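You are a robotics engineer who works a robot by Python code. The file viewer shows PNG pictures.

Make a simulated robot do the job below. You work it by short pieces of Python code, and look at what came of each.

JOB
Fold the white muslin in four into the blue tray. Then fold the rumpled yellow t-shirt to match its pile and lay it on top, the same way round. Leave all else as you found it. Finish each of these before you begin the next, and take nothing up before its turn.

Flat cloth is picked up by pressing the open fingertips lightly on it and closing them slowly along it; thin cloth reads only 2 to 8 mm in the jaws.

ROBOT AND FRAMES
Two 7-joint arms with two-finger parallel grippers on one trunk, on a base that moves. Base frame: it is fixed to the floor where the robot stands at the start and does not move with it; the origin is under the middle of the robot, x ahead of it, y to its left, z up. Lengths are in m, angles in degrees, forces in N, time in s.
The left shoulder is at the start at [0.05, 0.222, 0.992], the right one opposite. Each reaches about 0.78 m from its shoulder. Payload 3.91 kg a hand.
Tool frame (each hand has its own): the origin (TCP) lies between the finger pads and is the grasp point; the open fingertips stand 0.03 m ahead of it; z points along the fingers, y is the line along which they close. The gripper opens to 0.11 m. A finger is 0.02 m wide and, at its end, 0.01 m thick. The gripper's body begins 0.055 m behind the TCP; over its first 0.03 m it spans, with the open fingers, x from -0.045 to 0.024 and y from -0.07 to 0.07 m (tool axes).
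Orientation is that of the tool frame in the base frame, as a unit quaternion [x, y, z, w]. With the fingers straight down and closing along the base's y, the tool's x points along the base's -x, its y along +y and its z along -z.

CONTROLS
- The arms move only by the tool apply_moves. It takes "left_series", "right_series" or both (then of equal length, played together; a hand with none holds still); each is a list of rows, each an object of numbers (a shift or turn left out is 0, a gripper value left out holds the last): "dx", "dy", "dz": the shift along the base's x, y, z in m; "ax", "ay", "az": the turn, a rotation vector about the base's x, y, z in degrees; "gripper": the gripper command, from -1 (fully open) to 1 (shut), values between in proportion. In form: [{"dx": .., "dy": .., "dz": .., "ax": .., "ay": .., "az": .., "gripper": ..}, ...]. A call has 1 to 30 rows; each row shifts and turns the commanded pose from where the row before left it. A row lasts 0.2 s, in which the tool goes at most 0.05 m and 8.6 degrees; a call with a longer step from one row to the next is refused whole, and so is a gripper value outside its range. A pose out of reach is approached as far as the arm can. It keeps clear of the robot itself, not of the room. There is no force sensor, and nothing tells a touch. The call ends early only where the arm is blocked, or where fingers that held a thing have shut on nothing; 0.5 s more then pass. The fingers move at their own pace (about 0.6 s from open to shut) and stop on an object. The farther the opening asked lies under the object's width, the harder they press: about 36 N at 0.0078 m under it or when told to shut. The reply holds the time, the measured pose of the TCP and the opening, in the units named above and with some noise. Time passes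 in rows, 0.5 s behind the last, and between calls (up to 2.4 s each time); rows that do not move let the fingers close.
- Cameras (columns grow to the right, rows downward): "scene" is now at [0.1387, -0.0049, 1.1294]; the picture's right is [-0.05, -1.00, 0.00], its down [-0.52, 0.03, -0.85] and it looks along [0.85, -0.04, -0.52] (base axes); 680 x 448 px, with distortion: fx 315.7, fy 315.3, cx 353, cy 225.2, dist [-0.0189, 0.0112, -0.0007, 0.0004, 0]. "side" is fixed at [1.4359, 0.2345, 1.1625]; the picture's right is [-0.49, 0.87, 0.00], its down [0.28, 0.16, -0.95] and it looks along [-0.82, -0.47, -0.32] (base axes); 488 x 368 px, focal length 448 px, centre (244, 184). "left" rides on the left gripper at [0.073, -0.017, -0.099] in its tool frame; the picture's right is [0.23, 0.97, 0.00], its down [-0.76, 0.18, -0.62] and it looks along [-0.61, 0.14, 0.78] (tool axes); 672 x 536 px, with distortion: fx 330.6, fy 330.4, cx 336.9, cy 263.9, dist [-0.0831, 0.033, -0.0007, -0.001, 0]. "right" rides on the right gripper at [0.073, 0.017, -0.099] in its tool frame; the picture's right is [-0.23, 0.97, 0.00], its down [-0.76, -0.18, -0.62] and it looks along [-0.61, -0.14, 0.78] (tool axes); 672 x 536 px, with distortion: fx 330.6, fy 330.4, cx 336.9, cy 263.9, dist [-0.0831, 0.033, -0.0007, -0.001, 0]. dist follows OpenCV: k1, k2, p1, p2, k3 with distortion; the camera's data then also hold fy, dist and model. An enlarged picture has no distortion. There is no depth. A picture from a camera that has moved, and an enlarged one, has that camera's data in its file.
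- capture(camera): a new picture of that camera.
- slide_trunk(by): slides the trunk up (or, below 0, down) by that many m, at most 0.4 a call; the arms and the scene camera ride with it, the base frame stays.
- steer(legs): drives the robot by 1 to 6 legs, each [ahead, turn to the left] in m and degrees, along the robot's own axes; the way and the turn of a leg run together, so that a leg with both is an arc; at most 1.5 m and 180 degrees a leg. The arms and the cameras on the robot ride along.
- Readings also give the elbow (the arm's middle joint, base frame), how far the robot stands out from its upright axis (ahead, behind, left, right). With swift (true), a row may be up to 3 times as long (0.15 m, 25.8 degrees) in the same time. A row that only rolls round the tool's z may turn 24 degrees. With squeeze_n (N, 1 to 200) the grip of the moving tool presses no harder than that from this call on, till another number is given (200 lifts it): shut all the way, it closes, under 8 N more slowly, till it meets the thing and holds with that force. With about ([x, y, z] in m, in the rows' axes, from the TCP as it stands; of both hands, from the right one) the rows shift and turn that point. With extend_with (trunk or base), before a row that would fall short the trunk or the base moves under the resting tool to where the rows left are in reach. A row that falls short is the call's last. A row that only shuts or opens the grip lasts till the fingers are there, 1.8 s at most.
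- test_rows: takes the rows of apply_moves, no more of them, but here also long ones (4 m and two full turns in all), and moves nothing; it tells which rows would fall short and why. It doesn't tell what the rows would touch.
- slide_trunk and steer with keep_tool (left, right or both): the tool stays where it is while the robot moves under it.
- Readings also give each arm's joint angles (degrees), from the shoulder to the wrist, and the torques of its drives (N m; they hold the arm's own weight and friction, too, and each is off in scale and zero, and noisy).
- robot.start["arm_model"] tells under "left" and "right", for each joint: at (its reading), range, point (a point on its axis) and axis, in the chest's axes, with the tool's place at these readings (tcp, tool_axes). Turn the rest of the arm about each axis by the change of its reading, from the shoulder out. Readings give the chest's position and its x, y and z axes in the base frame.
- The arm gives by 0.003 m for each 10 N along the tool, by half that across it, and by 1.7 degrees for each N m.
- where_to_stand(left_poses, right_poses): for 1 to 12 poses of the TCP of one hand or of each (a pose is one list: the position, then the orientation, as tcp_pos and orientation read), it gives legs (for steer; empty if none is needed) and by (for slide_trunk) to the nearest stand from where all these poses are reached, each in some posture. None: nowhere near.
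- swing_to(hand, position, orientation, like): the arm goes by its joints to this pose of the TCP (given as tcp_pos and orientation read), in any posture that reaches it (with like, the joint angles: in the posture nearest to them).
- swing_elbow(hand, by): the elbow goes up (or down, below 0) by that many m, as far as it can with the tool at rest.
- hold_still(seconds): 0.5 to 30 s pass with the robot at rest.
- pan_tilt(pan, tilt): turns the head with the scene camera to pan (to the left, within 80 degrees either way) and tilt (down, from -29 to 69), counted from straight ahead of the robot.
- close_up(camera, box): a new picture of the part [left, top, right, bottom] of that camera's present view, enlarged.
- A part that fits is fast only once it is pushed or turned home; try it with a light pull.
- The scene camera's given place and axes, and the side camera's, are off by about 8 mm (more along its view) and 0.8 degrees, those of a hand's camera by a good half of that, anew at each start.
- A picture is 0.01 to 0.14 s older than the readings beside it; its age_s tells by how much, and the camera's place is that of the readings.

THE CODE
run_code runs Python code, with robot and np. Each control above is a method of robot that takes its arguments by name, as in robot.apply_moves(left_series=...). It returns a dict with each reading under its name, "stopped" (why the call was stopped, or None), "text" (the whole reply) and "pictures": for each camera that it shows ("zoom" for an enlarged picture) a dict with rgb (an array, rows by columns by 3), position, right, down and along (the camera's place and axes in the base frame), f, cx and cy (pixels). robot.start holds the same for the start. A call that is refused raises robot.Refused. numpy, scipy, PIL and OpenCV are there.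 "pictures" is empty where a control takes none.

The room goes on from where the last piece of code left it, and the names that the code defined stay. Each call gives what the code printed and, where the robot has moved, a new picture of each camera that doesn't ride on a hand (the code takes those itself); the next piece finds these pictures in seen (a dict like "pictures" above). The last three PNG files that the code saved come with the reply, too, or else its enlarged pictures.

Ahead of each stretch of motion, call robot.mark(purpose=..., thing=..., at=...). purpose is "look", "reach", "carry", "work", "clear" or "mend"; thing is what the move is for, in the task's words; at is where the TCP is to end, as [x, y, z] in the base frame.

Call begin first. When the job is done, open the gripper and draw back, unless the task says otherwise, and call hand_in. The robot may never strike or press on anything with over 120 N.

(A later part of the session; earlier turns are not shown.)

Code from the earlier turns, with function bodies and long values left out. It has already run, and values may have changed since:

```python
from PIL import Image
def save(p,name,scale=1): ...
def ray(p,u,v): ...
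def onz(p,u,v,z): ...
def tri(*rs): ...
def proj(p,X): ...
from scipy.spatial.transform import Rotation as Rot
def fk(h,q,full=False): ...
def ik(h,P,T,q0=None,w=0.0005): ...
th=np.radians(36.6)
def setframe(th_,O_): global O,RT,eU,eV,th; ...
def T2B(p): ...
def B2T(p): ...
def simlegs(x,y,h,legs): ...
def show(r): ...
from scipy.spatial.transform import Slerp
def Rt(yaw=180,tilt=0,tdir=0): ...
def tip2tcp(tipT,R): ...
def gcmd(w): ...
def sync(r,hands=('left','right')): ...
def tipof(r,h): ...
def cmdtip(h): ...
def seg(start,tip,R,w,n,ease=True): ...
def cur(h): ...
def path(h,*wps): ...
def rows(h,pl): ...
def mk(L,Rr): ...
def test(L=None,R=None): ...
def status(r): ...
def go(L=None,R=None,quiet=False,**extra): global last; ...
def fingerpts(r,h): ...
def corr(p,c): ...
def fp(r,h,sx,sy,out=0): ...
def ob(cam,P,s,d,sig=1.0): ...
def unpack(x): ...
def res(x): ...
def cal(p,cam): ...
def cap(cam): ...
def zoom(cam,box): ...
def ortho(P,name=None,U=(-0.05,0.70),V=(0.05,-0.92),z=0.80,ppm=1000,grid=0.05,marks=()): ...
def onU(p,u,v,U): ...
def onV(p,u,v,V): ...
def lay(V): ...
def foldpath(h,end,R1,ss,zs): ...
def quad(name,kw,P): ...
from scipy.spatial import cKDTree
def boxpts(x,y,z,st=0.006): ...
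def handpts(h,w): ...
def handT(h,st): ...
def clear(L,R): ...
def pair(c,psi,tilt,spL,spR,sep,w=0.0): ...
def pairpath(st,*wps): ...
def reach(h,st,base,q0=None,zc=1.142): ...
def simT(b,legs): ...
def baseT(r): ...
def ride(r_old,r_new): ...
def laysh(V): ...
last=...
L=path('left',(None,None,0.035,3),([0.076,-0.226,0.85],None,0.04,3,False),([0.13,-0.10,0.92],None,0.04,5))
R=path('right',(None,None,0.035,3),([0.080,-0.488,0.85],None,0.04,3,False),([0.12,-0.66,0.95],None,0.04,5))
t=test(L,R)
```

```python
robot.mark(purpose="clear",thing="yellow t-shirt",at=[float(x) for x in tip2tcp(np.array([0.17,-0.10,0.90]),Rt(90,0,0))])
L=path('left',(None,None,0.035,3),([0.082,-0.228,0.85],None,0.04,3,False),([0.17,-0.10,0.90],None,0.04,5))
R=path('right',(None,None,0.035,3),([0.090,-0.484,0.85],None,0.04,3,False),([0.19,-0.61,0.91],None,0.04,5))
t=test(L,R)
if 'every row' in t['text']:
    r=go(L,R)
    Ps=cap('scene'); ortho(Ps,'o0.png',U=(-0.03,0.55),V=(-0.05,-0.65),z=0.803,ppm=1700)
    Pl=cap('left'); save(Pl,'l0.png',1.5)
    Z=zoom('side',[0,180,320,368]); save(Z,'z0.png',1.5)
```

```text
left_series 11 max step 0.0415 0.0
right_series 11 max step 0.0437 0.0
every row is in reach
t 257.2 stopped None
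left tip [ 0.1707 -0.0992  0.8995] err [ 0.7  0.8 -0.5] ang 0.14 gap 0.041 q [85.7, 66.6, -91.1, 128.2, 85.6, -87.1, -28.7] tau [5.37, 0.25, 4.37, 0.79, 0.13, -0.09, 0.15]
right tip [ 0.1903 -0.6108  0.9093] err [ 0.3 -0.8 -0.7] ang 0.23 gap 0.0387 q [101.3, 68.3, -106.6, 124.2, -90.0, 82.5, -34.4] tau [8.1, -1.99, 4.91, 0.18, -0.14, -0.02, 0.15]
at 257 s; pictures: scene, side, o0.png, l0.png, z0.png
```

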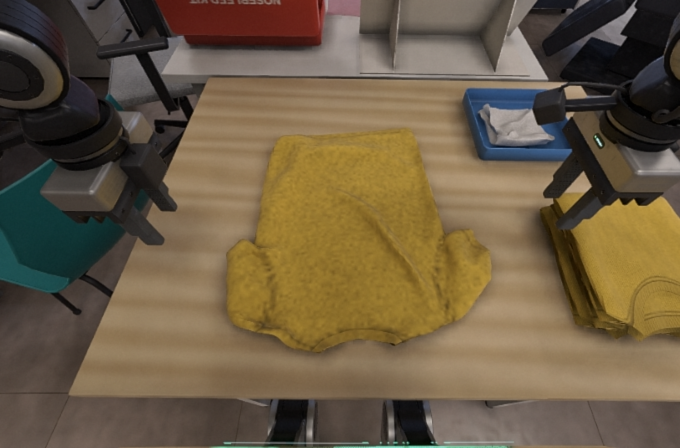

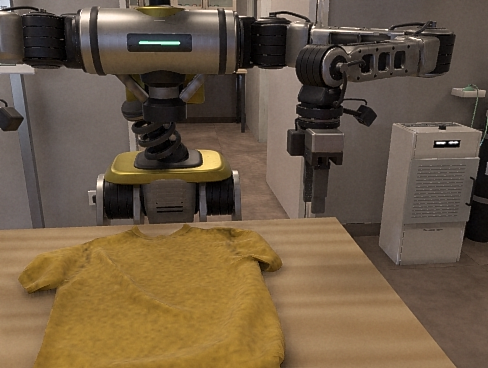

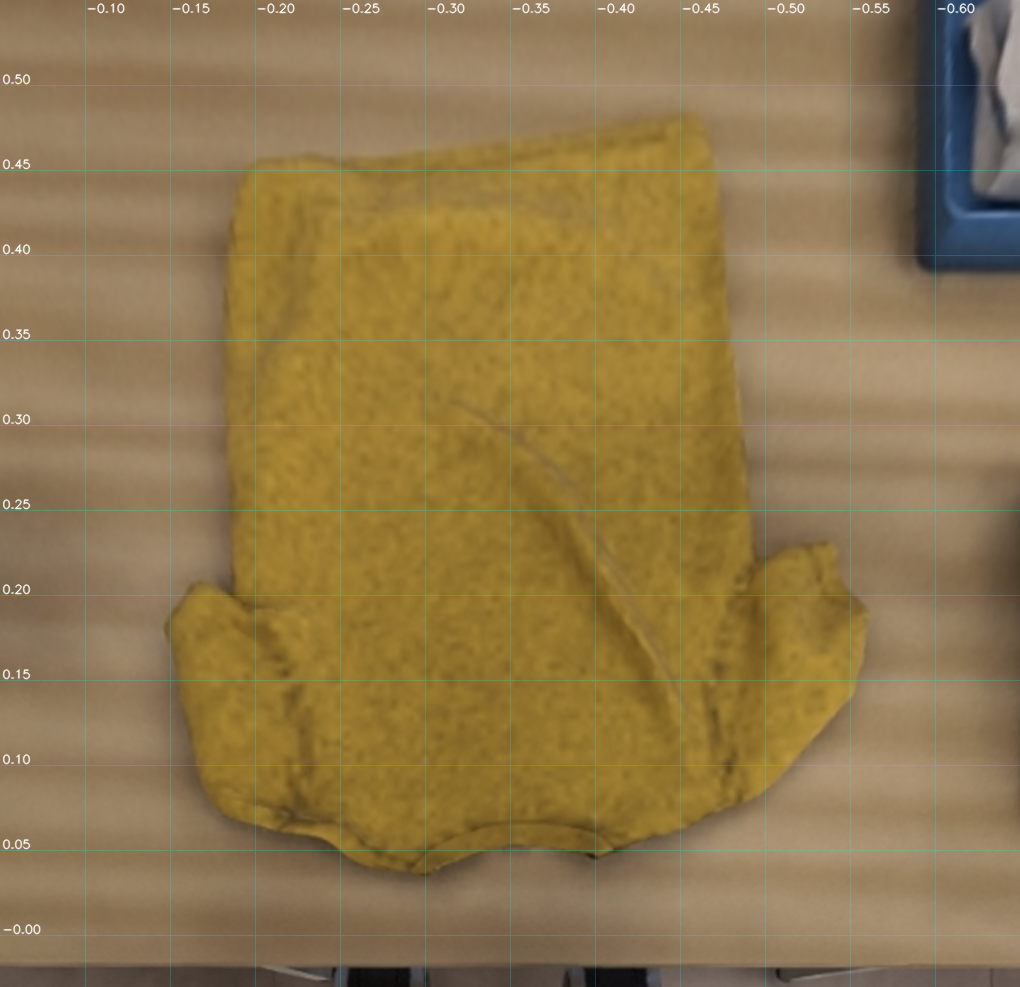

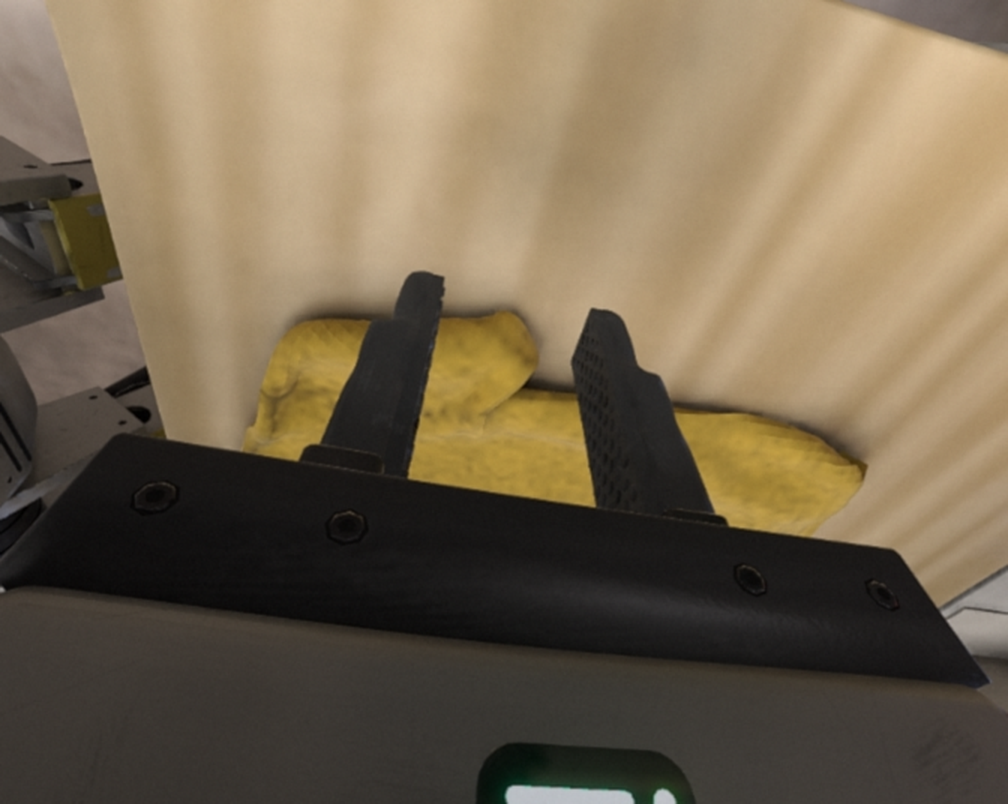

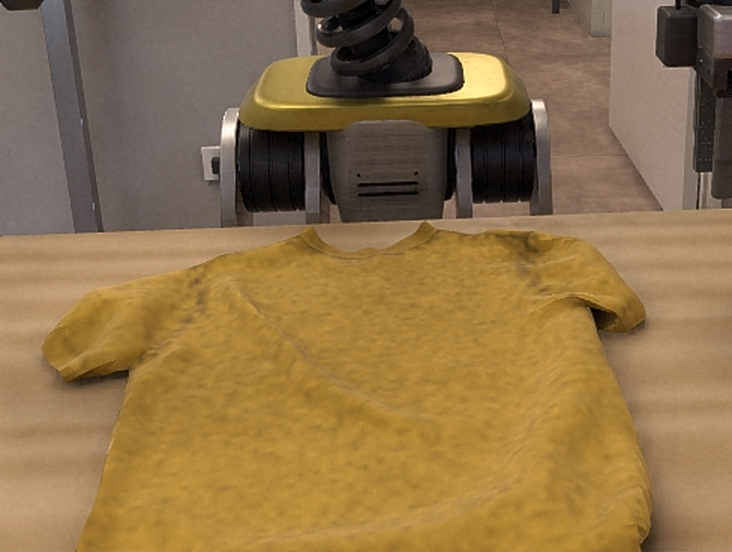

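```python
Z1=zoom('scene',[210,110,510,370]); save(Z1,'z1.png',1.6)
Z2=zoom('scene',[520,170,680,350]); save(Z2,'z2.png',1.6)
Pr=cap('right'); save(Pr,'r0.png',1.5)
print(Z1['rgb'].shape,Z2['rgb'].shape)
```

```text
(449, 680, 3) (449, 680, 3)
at 257 s; pictures: z1.png, z2.png, r0.png
```

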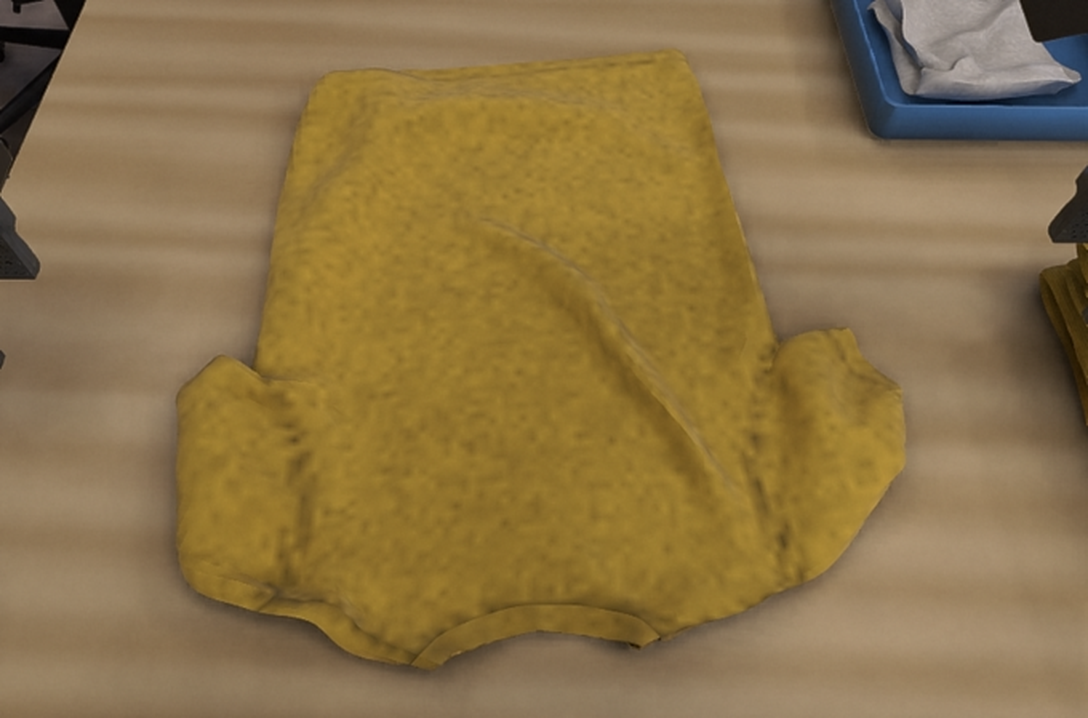

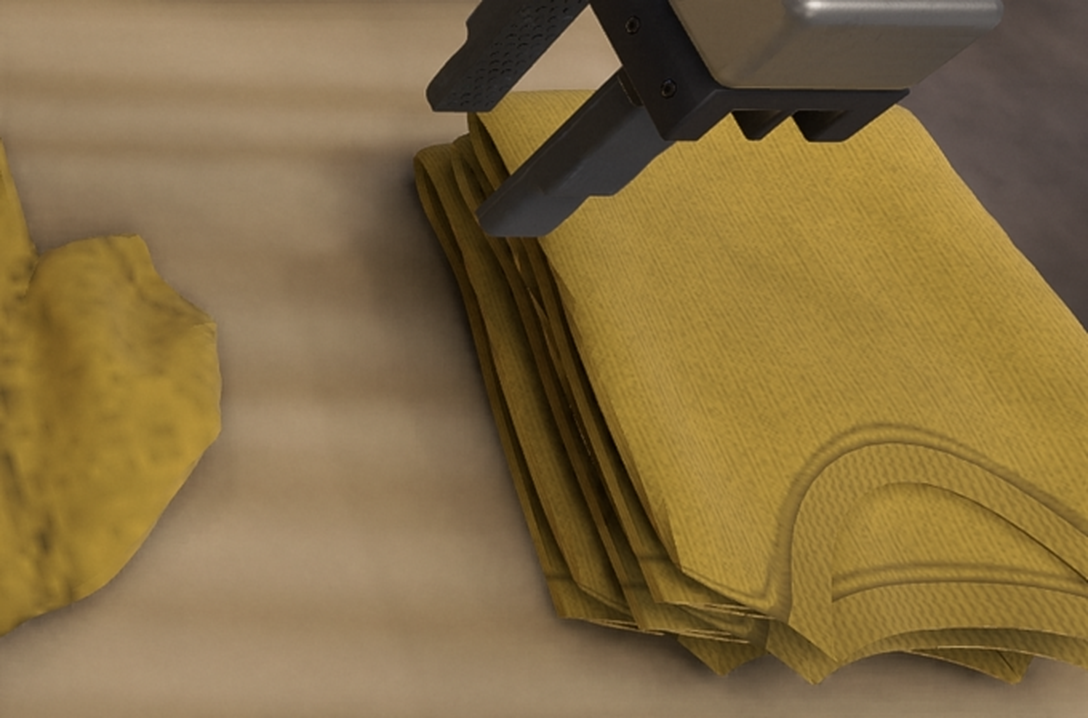

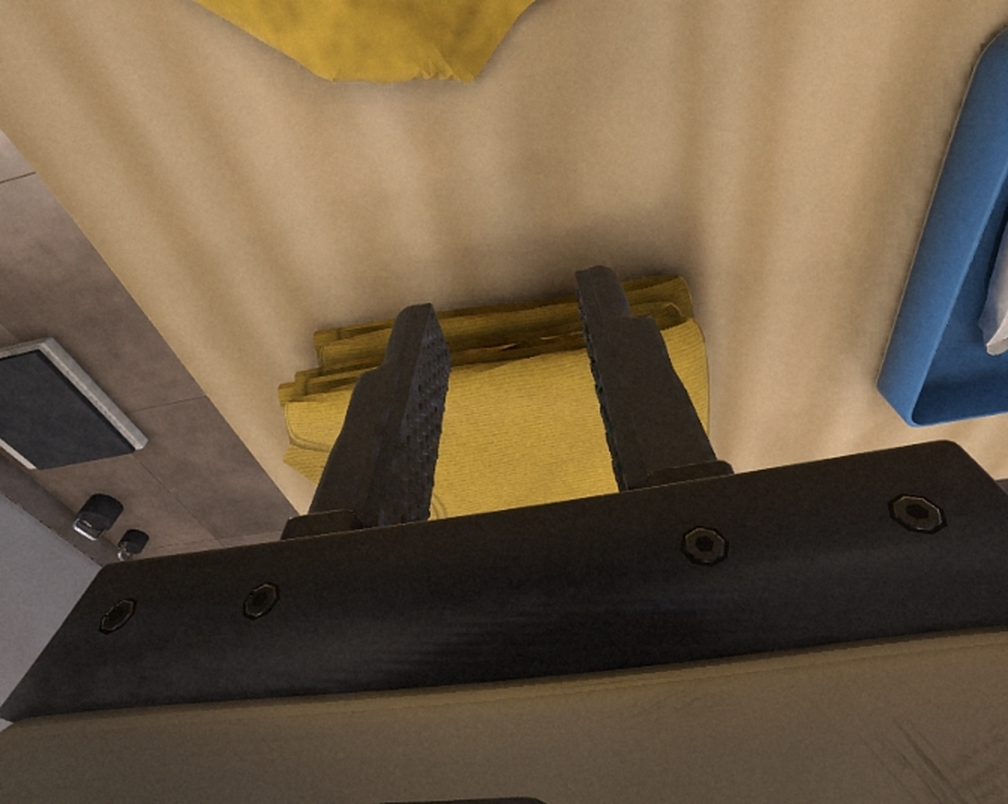

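```python
Pd=cap('side'); Zd=zoom('side',[0,190,320,368])
kw=dict(U=(0.0,0.52),V=(-0.10,-0.60),z=0.812,ppm=1000)
a=ortho(Z1,None,**kw); b=ortho(Pl,None,**kw); c=ortho(Zd,None,**kw); d=ortho(Pr,None,**kw)
Image.fromarray(np.vstack([np.hstack([a,b]),np.hstack([c,d])])).save('q.png')
for P in (Z1,Pl,Zd,Pr): print(B2T(P['position']))
```

```text
[-0.0529 -0.3416  1.239 ]
[ 0.1529 -0.0285  1.0265]
[ 0.8313 -0.2944  1.1619]
[ 0.2047 -0.5426  1.031 ]
at 257 s; pictures: q.png
```

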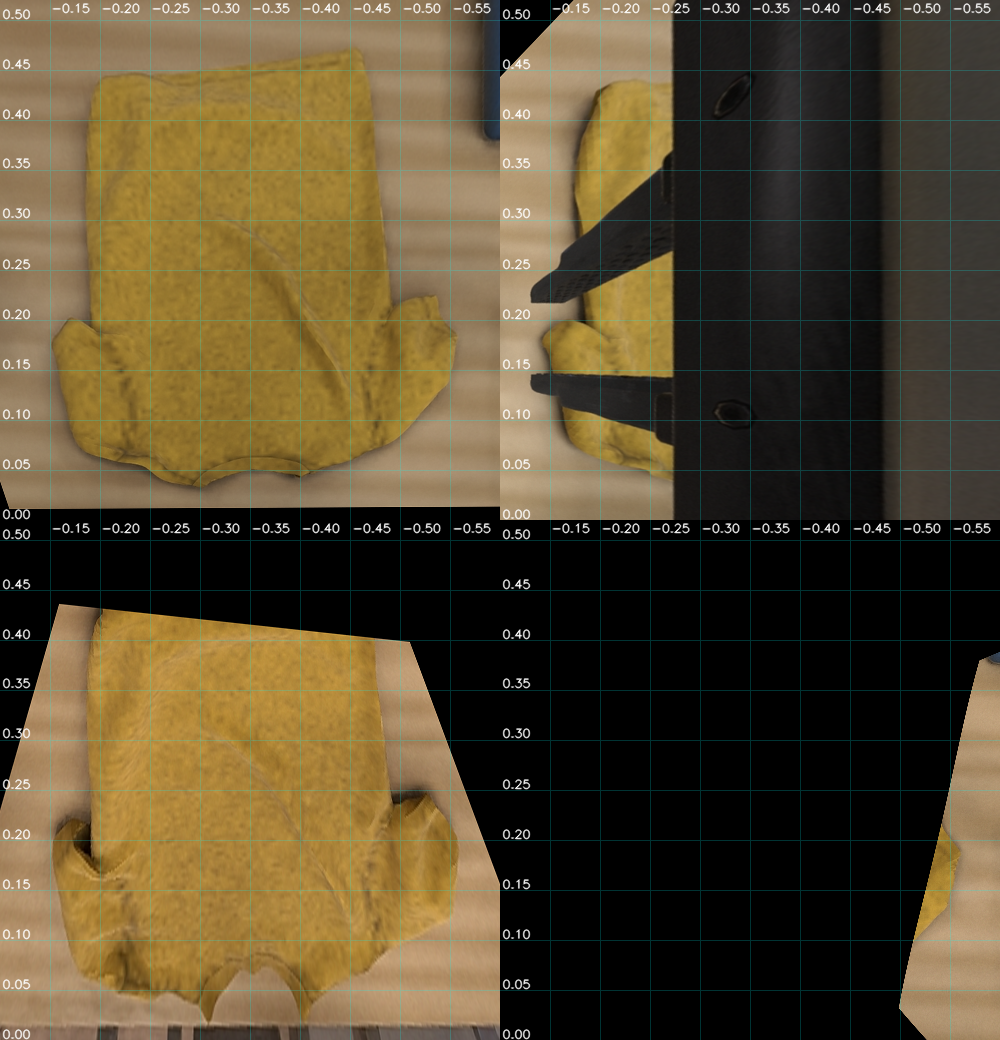

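```python
b=baseT(last)
for U in (0.39,0.41):
  for tilt,tdir,yaw in ((20,0,0),(25,0,0),(30,0,0),(35,0,0),(20,15,15),(25,15,15),(20,25,10),(25,20,5)):
    print(U,tilt,tdir,yaw,reach('right',(np.array([U,-0.195,0.802]),Rt(yaw,tilt,tdir),0.04),b,zc=1.146))
```

```text
0.39 20 0 0 (array([  71.8363,  -21.    ,  -90.0317,   35.3635, -123.5499,   65.913 ,
         63.0067]), np.float64(0.00432441154245243), np.float64(4.22230590850875))
0.39 25 0 0 (array([  70.5353,  -21.    ,  -90.0285,   37.8161, -130.2281,   66.7604,
         67.19  ]), np.float64(0.002207914247851844), np.float64(2.1643932089053544))
0.39 30 0 0 (array([  68.9157,  -21.    ,  -90.033 ,   40.208 , -137.4399,   67.8046,
         71.4472]), np.float64(0.0004216749117726508), np.float64(0.4156813953772119))
0.39 35 0 0 (array([  70.4537,  -19.8767,  -97.2621,   44.6611, -138.2198,   66.5028,
         79.212 ]), np.float64(2.616660913795283e-07), np.float64(4.1999319556792745e-05))
0.39 20 15 15 (array([  72.3989,  -21.    ,  -90.03  ,   33.1543, -118.7679,   64.3006,
         45.3538]), np.float64(0.000846699025833772), np.float64(0.8170739728335965))
0.39 25 15 15 (array([  73.6996,  -17.7226,  -96.2367,   41.4068, -119.9894,   61.4857,
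         53.7818]), np.float64(1.3741155939066848e-06), np.float64(0.00015129565809341661))
0.39 20 25 10 (array([  74.8077,  -19.557 ,  -95.9435,   34.0382, -109.0214,   60.8925,
         49.7705]), np.float64(1.1456080042519422e-06), np.float64(0.00013339130375668195))
0.39 25 20 5 (array([  73.4868,  -15.9696,  -95.3431,   43.3447, -119.437 ,   60.2621,
         63.518 ]), np.float64(3.4159755030038387e-07), np.float64(1.6032438082576425e-05))
0.41 20 0 0 (array([  72.0495,  -21.    ,  -90.0297,   32.1729, -122.5704,   61.3646,
         60.177 ]), np.float64(0.007651724333065069), np.float64(7.160351815880498))
0.41 25 0 0 (array([  70.8944,  -21.    ,  -90.0322,   34.4093, -129.0043,   61.9734,
         64.3097]), np.float64(0.00527032327061505), np.float64(4.94404726988101))
0.41 30 0 0 (array([  69.4512,  -21.    ,  -90.0329,   36.6308, -136.0133,   62.784 ,
         68.6348]), np.float64(0.0032119613676612124), np.float64(3.0267176847716724))
0.41 35 0 0 (array([  67.6969,  -21.    ,  -90.034 ,   38.733 , -143.5304,   63.7409,
         73.0048]), np.float64(0.0015084935225289126), np.float64(1.4301640842773076))
0.41 20 15 15 (array([  72.5438,  -21.    ,  -90.0315,   29.9483, -117.5334,   59.7379,
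         42.2938]), np.float64(0.004293083347372327), np.float64(3.9615044574818095))
0.41 25 15 15 (array([  71.6323,  -21.    ,  -90.0325,   31.8031, -122.9278,   59.7848,
         46.1539]), np.float64(0.0008217573926458932), np.float64(0.7559305444880728))
0.41 20 25 10 (array([  72.9321,  -21.    ,  -90.0291,   27.9882, -113.0122,   58.6454,
         44.271 ]), np.float64(0.0026860176002563257), np.float64(2.456604018542356))
0.41 25 20 5 (array([  73.6692,  -20.4324,  -95.4452,   31.8466, -115.0331,   57.3522,
         55.9684]), np.float64(1.1834209740321113e-06), np.float64(0.00011879595221475079))
at 257 s; pictures: none, as the robot has not moved
```

```python
for k in last:
    if 'stand' in k or 'elbow' in k or 'chest' in k: print(k,last[k])
for yaw,tilt,tdir in ((180,0,0),(195,0,0),(195,10,15),(200,10,40),(205,15,25),(205,15,45),(200,10,200),(20,10,20),(20,10,50)):
    q,e,a=reach('right',(np.array([0.11,-0.172,0.802]),Rt(yaw,tilt,tdir),0.04),b,zc=1.146); print(yaw,tilt,tdir,q.round(0),round(e,4),round(a,1))
for yaw,tilt,tdir in ((180,0,0),(0,0,0),(0,8,0)):
    q,e,a=reach('left',(np.array([0.41,-0.198,0.802]),Rt(yaw,tilt,tdir),0.04),b,zc=1.146); print('L',yaw,tilt,tdir,q.round(0),round(e,4),round(a,1))
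```

```text
left_elbow [0.523, 0.105, 1.136]
right_elbow [1.103, -0.684, 1.166]
stands out [0.41, 0.29, 0.55, 0.56]
chest position [0.667, -0.3964, 1.1463]
chest axes [[0.7997, 0.6003, 0.0], [-0.6003, 0.7997, 0.0], [0.0, 0.0, 1.0]]
180 0 0 [  81.  -20. -106.   81.  -97.   76.  -77.] 0.0 0.0
195 0 0 [  77.  -19. -104.   81. -101.   79.  -93.] 0.0 0.0
195 10 15 [  82.  -20. -109.   88. -108.   75.  -81.] 0.0 0.0
200 10 40 [  81.  -16. -108.   91. -109.   72.  -87.] 0.0 0.0
205 15 25 [  84.  -19. -111.   93. -113.   72.  -85.] 0.0 0.0
205 15 45 [  82.  -15. -110.   96. -115.   69.  -86.] 0.0 0.0
200 10 200 [  77.  -21. -103.   70.  -89.   81. -108.] 0.0 0.0
20 10 20 [  68.  -16.  -98.   89. -121.   87.   88.] 0.0 0.0
20 10 50 [  72.  -13. -101.   91. -116.   79.   89.] 0.0 0.0
L 180 0 0 [ 76.  16. -89.  49.  82. -79.  33.] 0.0 0.0
L 0 0 0 [  80.   16.  -98.   49.   90.  -76. -146.] 0.0 0.0
L 0 8 0 [  83.   21. -104.   63.   86.  -67. -136.] 0.0 0.0
at 257 s; pictures: none, as the robot has not moved
```

```python
def skel(h,st,base,q0=None,zc=1.146):
    q,e,a=reach(h,st,base,q0,zc=zc)
    P,T,pts=fk(h,q,True)
    U0,V0,ps=base;c=T2B([U0,V0,zc]);Rb=Rot.from_euler('z',th+np.radians(ps)).as_matrix()
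    X=B2T(c+np.array([pts[1],pts[3],pts[5],P-0.05*T[:,2]])@Rb.T)
    return X,q,e
def dens(X,n=15): return np.vstack([X[i]+(X[i+1]-X[i])*np.linspace(0,1,n)[:,None] for i in range(len(X)-1)])
def armclear(L,R,base,zc=1.146,step=2):
    ql=qr=None;o=[]
    idx=list(range(0,len(L),step))
    if idx[-1]!=len(L)-1: idx.append(len(L)-1)
    for i in idx:
        XL,ql,el=skel('left',L[i],base,ql,zc);XR,qr,er=skel('right',R[i],base,qr,zc)
        o.append(int(1000*cKDTree(dens(XL)).query(dens(XR))[0].min()))
    return o,XL,XR,ql,qr
L=path('left',([0.30,-0.13,0.89],Rt(135,0,0),0.038,7,False),([0.41,-0.198,0.845],Rt(180,0,0),0.038,9))
R=path('right',([0.17,-0.40,0.90],Rt(140,0,0),0.04,8,False),([0.11,-0.172,0.855],Rt(195,6,40),0.04,8))
o,XL,XR,ql,qr=armclear(L,R,b);print(o);print(XL.round(3));print(XR.round(3));print(ql.round(),qr.round())
print(clear(L,R))
t=test(L,R)
```

```text
[444, 420, 367, 322, 285, 259, 221, 146, 122]
[[-0.12  -0.124  1.146]
 [ 0.166 -0.049  1.102]
 [ 0.41  -0.198  1.065]
 [ 0.41  -0.198  0.925]]
[[-0.116 -0.568  1.146]
 [ 0.159 -0.467  1.089]
 [ 0.092 -0.187  1.074]
 [ 0.104 -0.177  0.935]]
[ 81.  18. -90.  54.  85. -83.  35.] [  79.  -15.  -95.   91. -107.   85.  -87.]
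[325 290 261 234 210 199 200 178 170 152 137 106 107 123 141 155]
left_series 16 max step 0.0195 6.43
right_series 16 max step 0.0378 8.75
every row is in reach
at 257 s; pictures: scene, side
```

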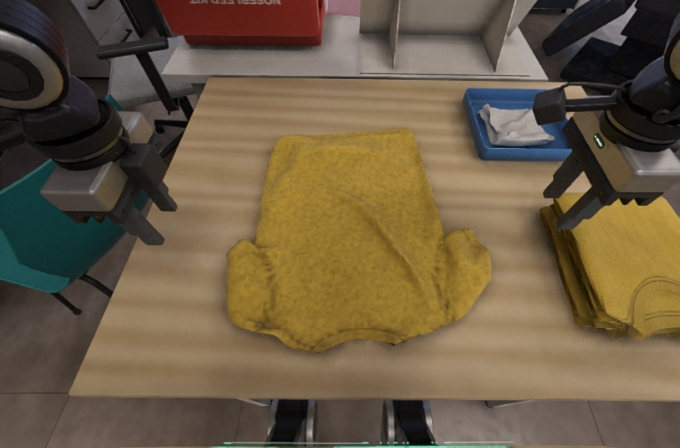

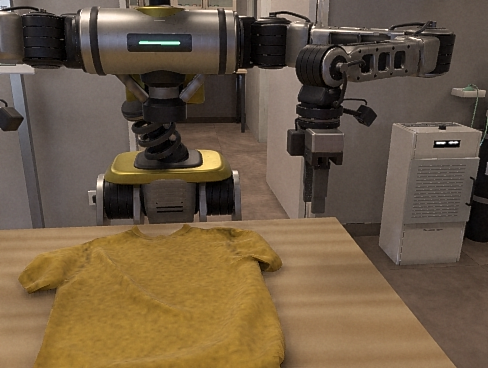

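```python
robot.mark(purpose="reach",thing="yellow t-shirt, left side",at=[float(x) for x in tip2tcp(np.array([0.41,-0.198,0.80]),Rt(180,0,0))])
L=path('left',([0.31,-0.135,0.885],Rt(135,0,0),0.038,7,False),([0.41,-0.195,0.845],Rt(180,0,0),0.038,10))
R=path('right',([0.16,-0.36,0.89],Rt(155,4,30),0.04,9,False),([0.112,-0.175,0.845],Rt(200,12,32),0.04,8))
o,XL,XR,ql,qr=armclear(L,R,b);print(o)
t=test(L,R)
if 'every row' in t['text']:
    r=go(L,R)
    Pl=cap('left'); save(Pl,'l0.png',1.5)
    Pr=cap('right'); save(Pr,'r0.png',1.5)
    print(r['left_elbow'],r['right_elbow'])
```

```text
[444, 415, 361, 318, 276, 264, 244, 178, 137]
left_series 17 max step 0.0207 6.43
right_series 17 max step 0.0309 7.23
every row is in reach
t 261.2 stopped None
left tip [ 0.41   -0.1946  0.8448] err [-0.   0.4 -0.2] ang 0.43 gap 0.0381 q [82.0, 18.4, -91.5, 53.6, 86.5, -82.4, 35.2] tau [10.96, 0.88, 4.25, 0.37, 0.2, -0.01, 0.1]
right tip [ 0.1122 -0.1756  0.844 ] err [ 0.2 -0.6 -1. ] ang 0.22 gap 0.0387 q [91.0, -16.8, -106.9, 95.9, -103.2, 71.3, -83.3] tau [9.28, 0.34, 5.71, -0.43, -0.1, 0.01, 0.07]
[0.757, 0.043, 1.105] [1.001, -0.293, 1.145]
at 261 s; pictures: scene, side, l0.png, r0.png
```

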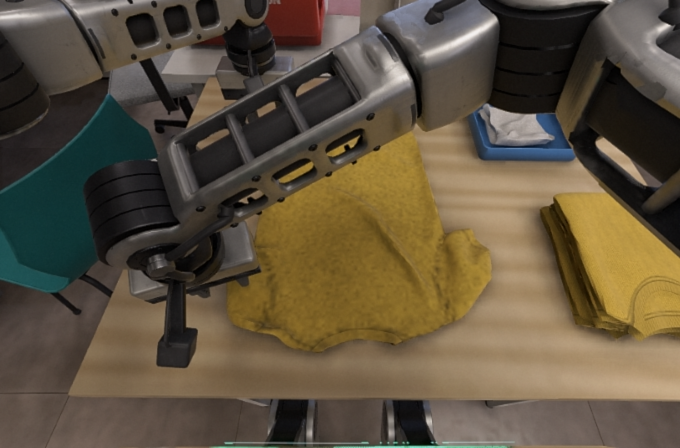

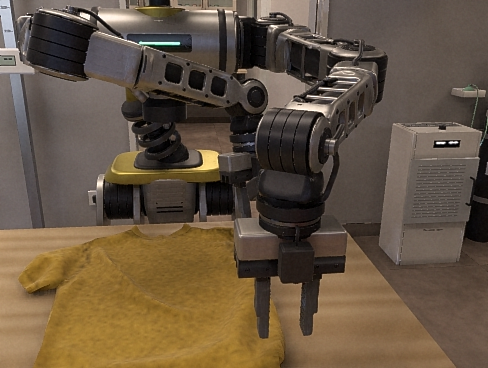

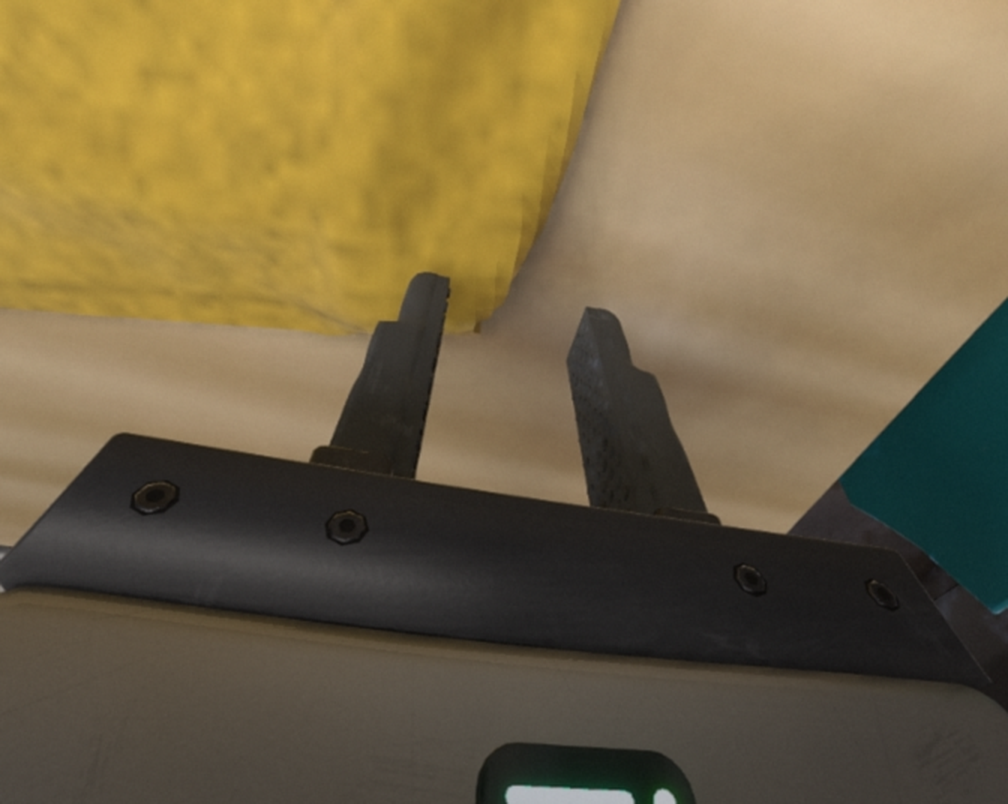

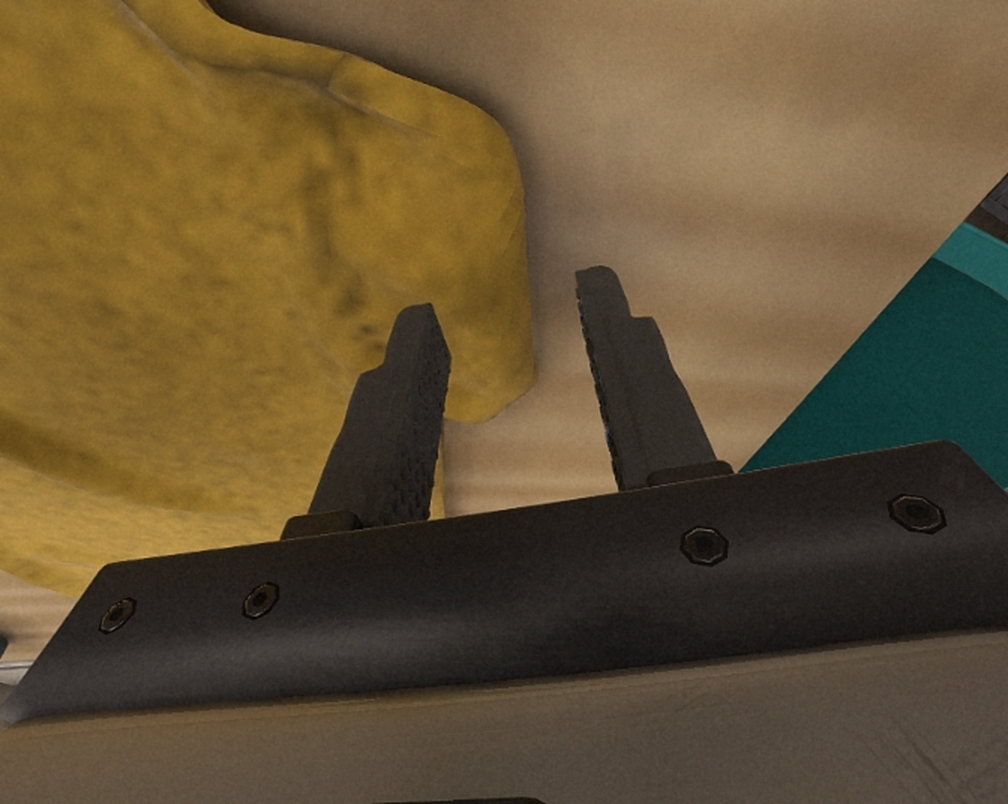

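```python
a=ortho(Pl,None,U=(0.28,0.48),V=(-0.13,-0.33),z=0.812,ppm=2500,grid=0.02)
c=ortho(Pr,None,U=(0.02,0.22),V=(-0.11,-0.31),z=0.810,ppm=2500,grid=0.02)
Image.fromarray(np.hstack([a,c])).save('q.png')
```

```text
at 261 s; pictures: q.png
```

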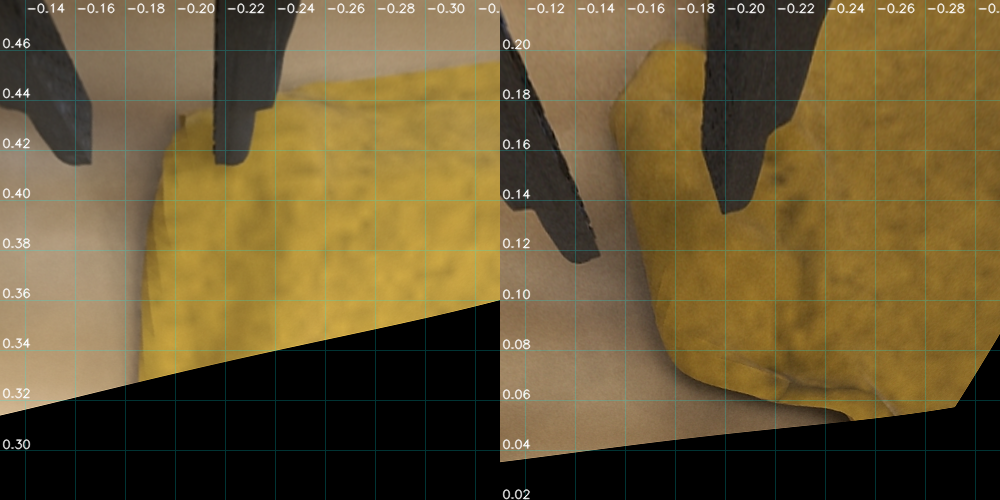

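```python
L=path('left',([0.412,-0.198,0.7992],None,0.036,5),(None,None,None,1),([0.412,-0.207,0.7992],None,0.0,9,False),(None,None,None,1))
R=path('right',([0.110,-0.173,0.8000],None,0.04,5),(None,None,None,1),([0.113,-0.184,0.8000],None,0.0,9,False),(None,None,None,1))
t=test(L,R)
if 'every row' in t['text']:
    r=go(L,R)
    Pl=cap('left'); save(Pl,'l0.png',1.5)
    Pr=cap('right'); save(Pr,'r0.png',1.5)
    Z=zoom('side',[200,250,340,368]); save(Z,'z0.png',1.5)
```

```text
left_series 16 max step 0.0117 0.0
right_series 16 max step 0.0115 0.0
every row is in reach
t 264.7 stopped None
left tip [ 0.4128 -0.205   0.8031] err [0.8 2.  3.9] ang 0.16 gap 0.0026 q [77.5, 14.5, -91.5, 47.4, 84.3, -78.3, 33.4] tau [8.08, -0.74, 2.54, 0.71, 0.63, 0.1, 0.12]
right tip [ 0.1117 -0.1818  0.8042] err [-1.3  2.2  4.2] ang 0.51 gap 0.0038 q [85.8, -16.2, -111.4, 94.9, -108.7, 68.3, -82.5] tau [7.6, 0.71, 0.79, 0.71, 0.45, 0.46, 0.14]
at 265 s; pictures: scene, side, l0.png, r0.png, z0.png
```

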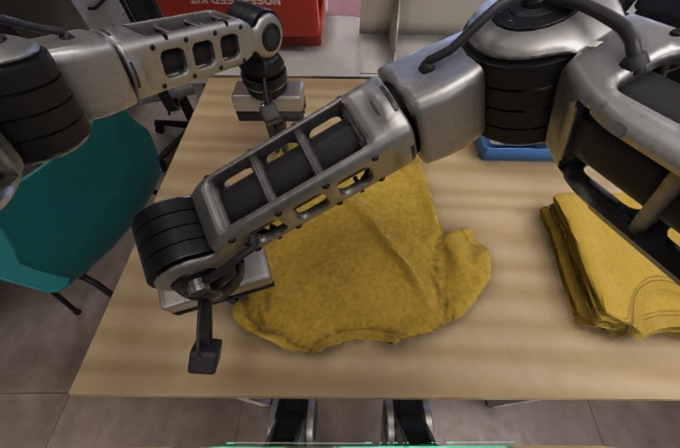

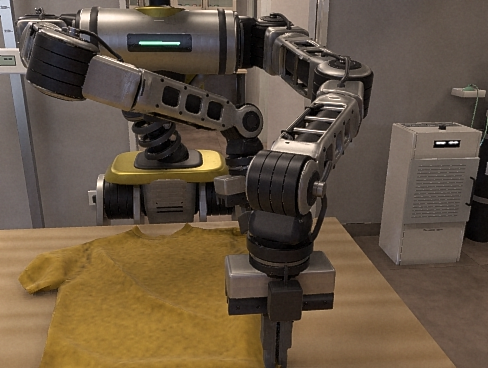

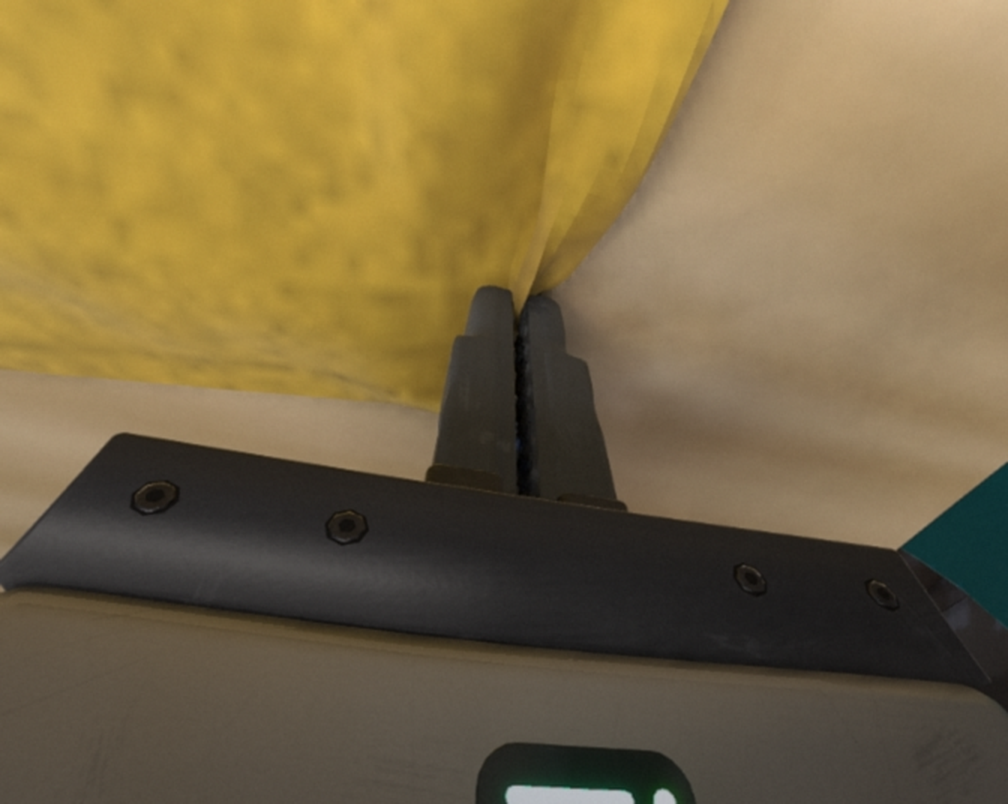

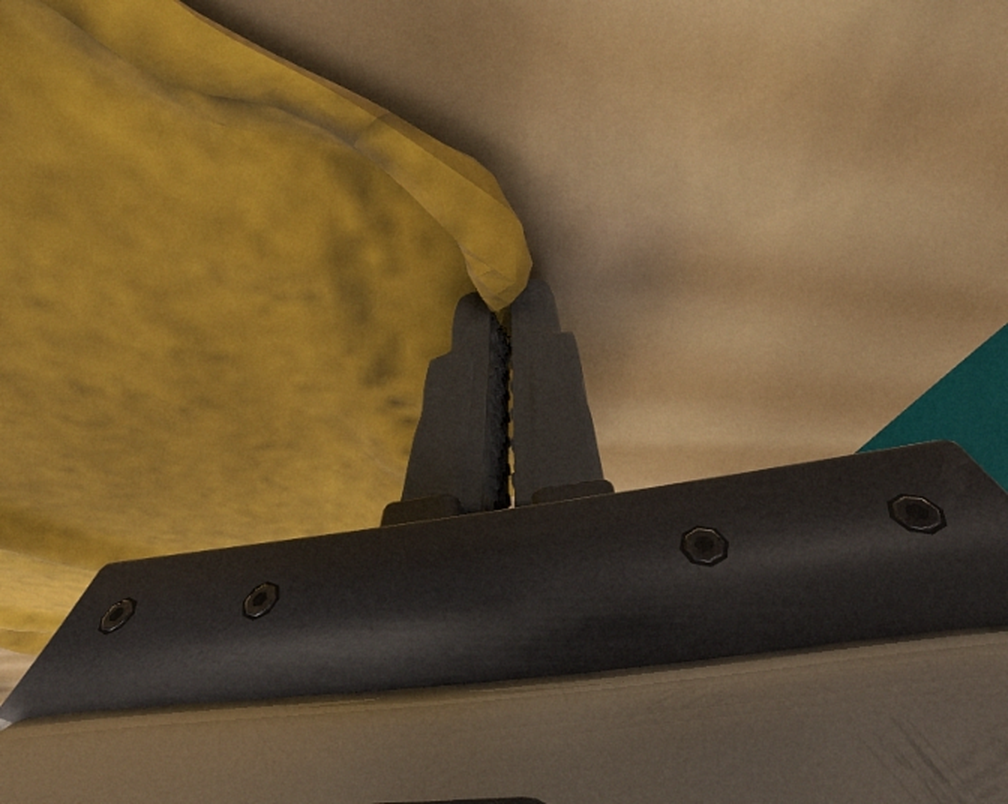

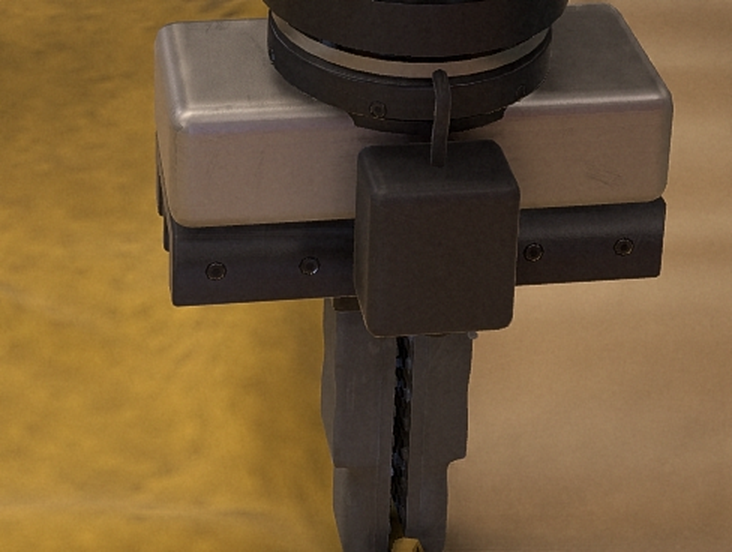

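```python
def arc(h,end,R1,zt,ph0,ph1,n,start=None,z1=None):
    t0,R0,w0=start if start is not None else cur(h)
    sl=Slerp([0,1],Rot.from_matrix([R0,R1]));out=[];end=np.array(end,float)
    for ph in np.linspace(ph0,ph1,n+1)[1:]:
        s=(1-np.cos(np.radians(ph)))/2
        p=t0+(end-t0)*s;p[2]+=zt*np.sin(np.radians(ph))
        out.append((p,sl(min(1,max(0,s))).as_matrix(),w0))
    return out
SL,SR=cur('left'),cur('right')
EL=([0.410,-0.280,0.815],Rt(183,16,55));ER=([0.104,-0.322,0.815],Rt(172,18,85))
robot.mark(purpose="work",thing="yellow t-shirt, left side",at=[float(x) for x in tip2tcp(np.array(EL[0]),EL[1])])
L=arc('left',*EL,0.030,0,180,13,SL);R=arc('right',*ER,0.052,0,180,13,SR)
print(armclear(L,R,b)[0])
t=test(L,R)
if 'every row' in t['text']:
    r=go(L[:9],R[:9])
    Pl=cap('left'); save(Pl,'l0.png',1.5)
    Pr=cap('right'); save(Pr,'r0.png',1.5)
    Z=zoom('side',[120,200,340,368]); save(Z,'z0.png',1.8)
```

```text
[146, 154, 178, 211, 228, 235, 238]
left_series 13 max step 0.01 1.96
right_series 13 max step 0.0175 3.95
every row is in reach
t 266.9 stopped None
left tip [ 0.4108 -0.2642  0.8362] err [ 0.3  0.1 -0.1] ang 0.39 gap 0.0026 q [81.8, 6.2, -95.3, 52.9, 75.2, -82.8, 51.0] tau [10.68, -0.58, 4.23, -0.12, -0.11, 0.05, 0.0]
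right tip [ 0.1059 -0.2928  0.8545] err [-0.1 -0.6 -0.1] ang 0.22 gap 0.0035 q [88.1, 14.4, -105.5, 123.5, -109.3, 64.7, -64.5] tau [10.21, -0.74, 5.46, 0.66, -0.01, -0.19, 0.08]
at 267 s; pictures: scene, side, l0.png, r0.png, z0.png
```

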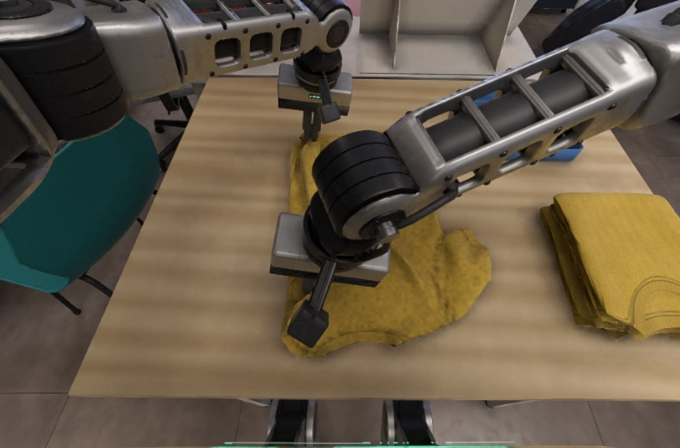

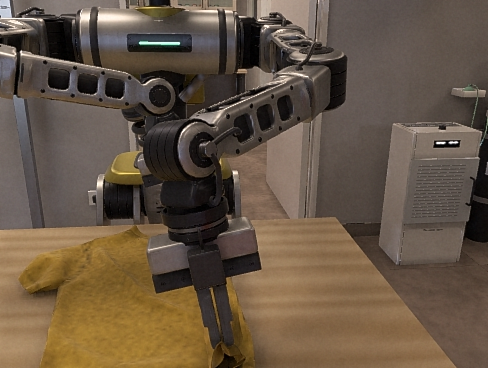

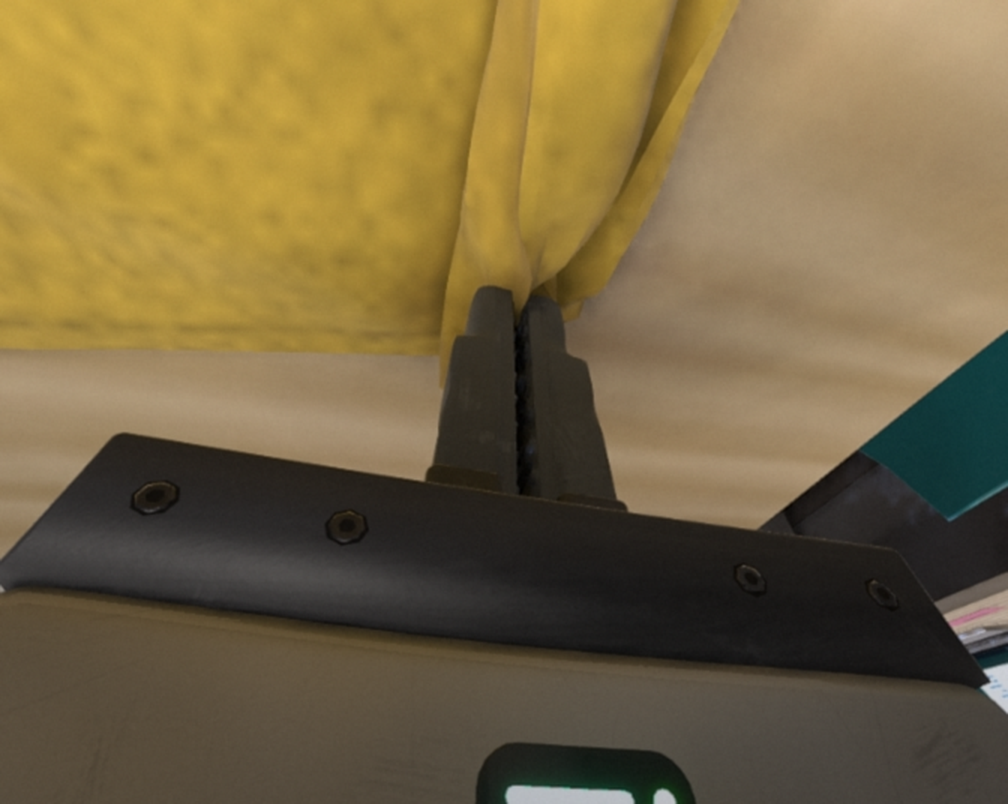

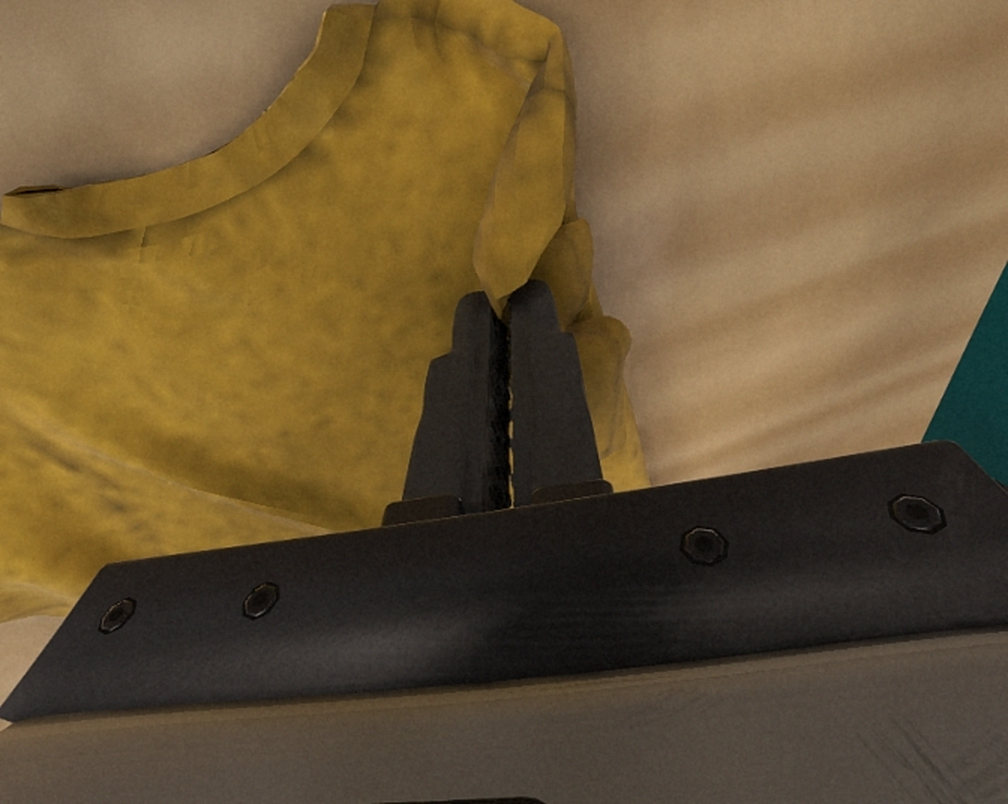

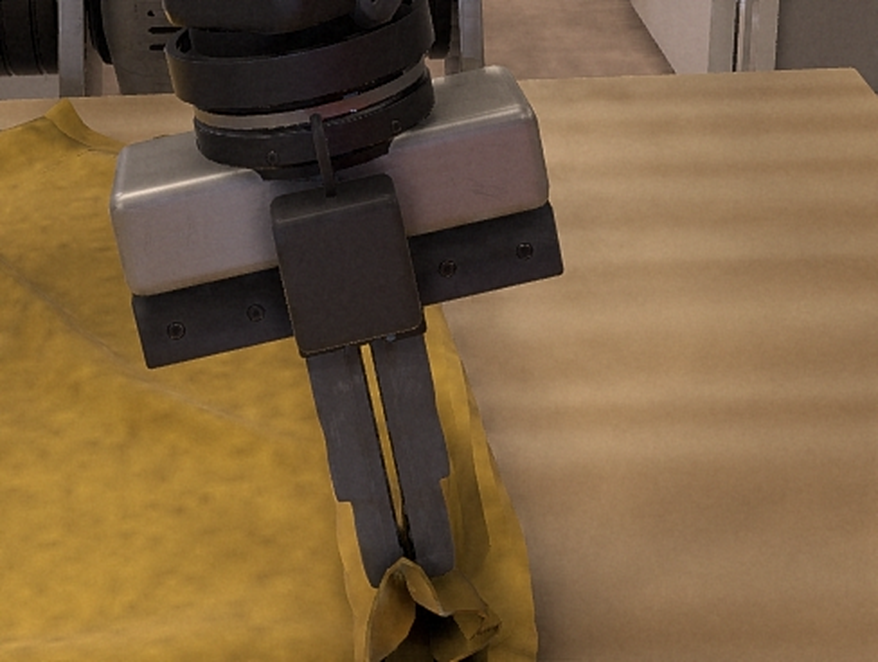

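```python
Ps=cap('scene');Zs=zoom('scene',[230,110,420,370])
kw=dict(U=(0.0,0.50),V=(-0.15,-0.45),z=0.808,ppm=1500,grid=0.05)
Image.fromarray(np.hstack([ortho(Ps,None,**kw),ortho(Pl,None,**kw),ortho(Pr,None,**kw)])).save('q.png')
Z=zoom('side',[185,310,270,368]); save(Z,'z0.png',1.8)
```

```text
at 267 s; pictures: q.png, z0.png
```

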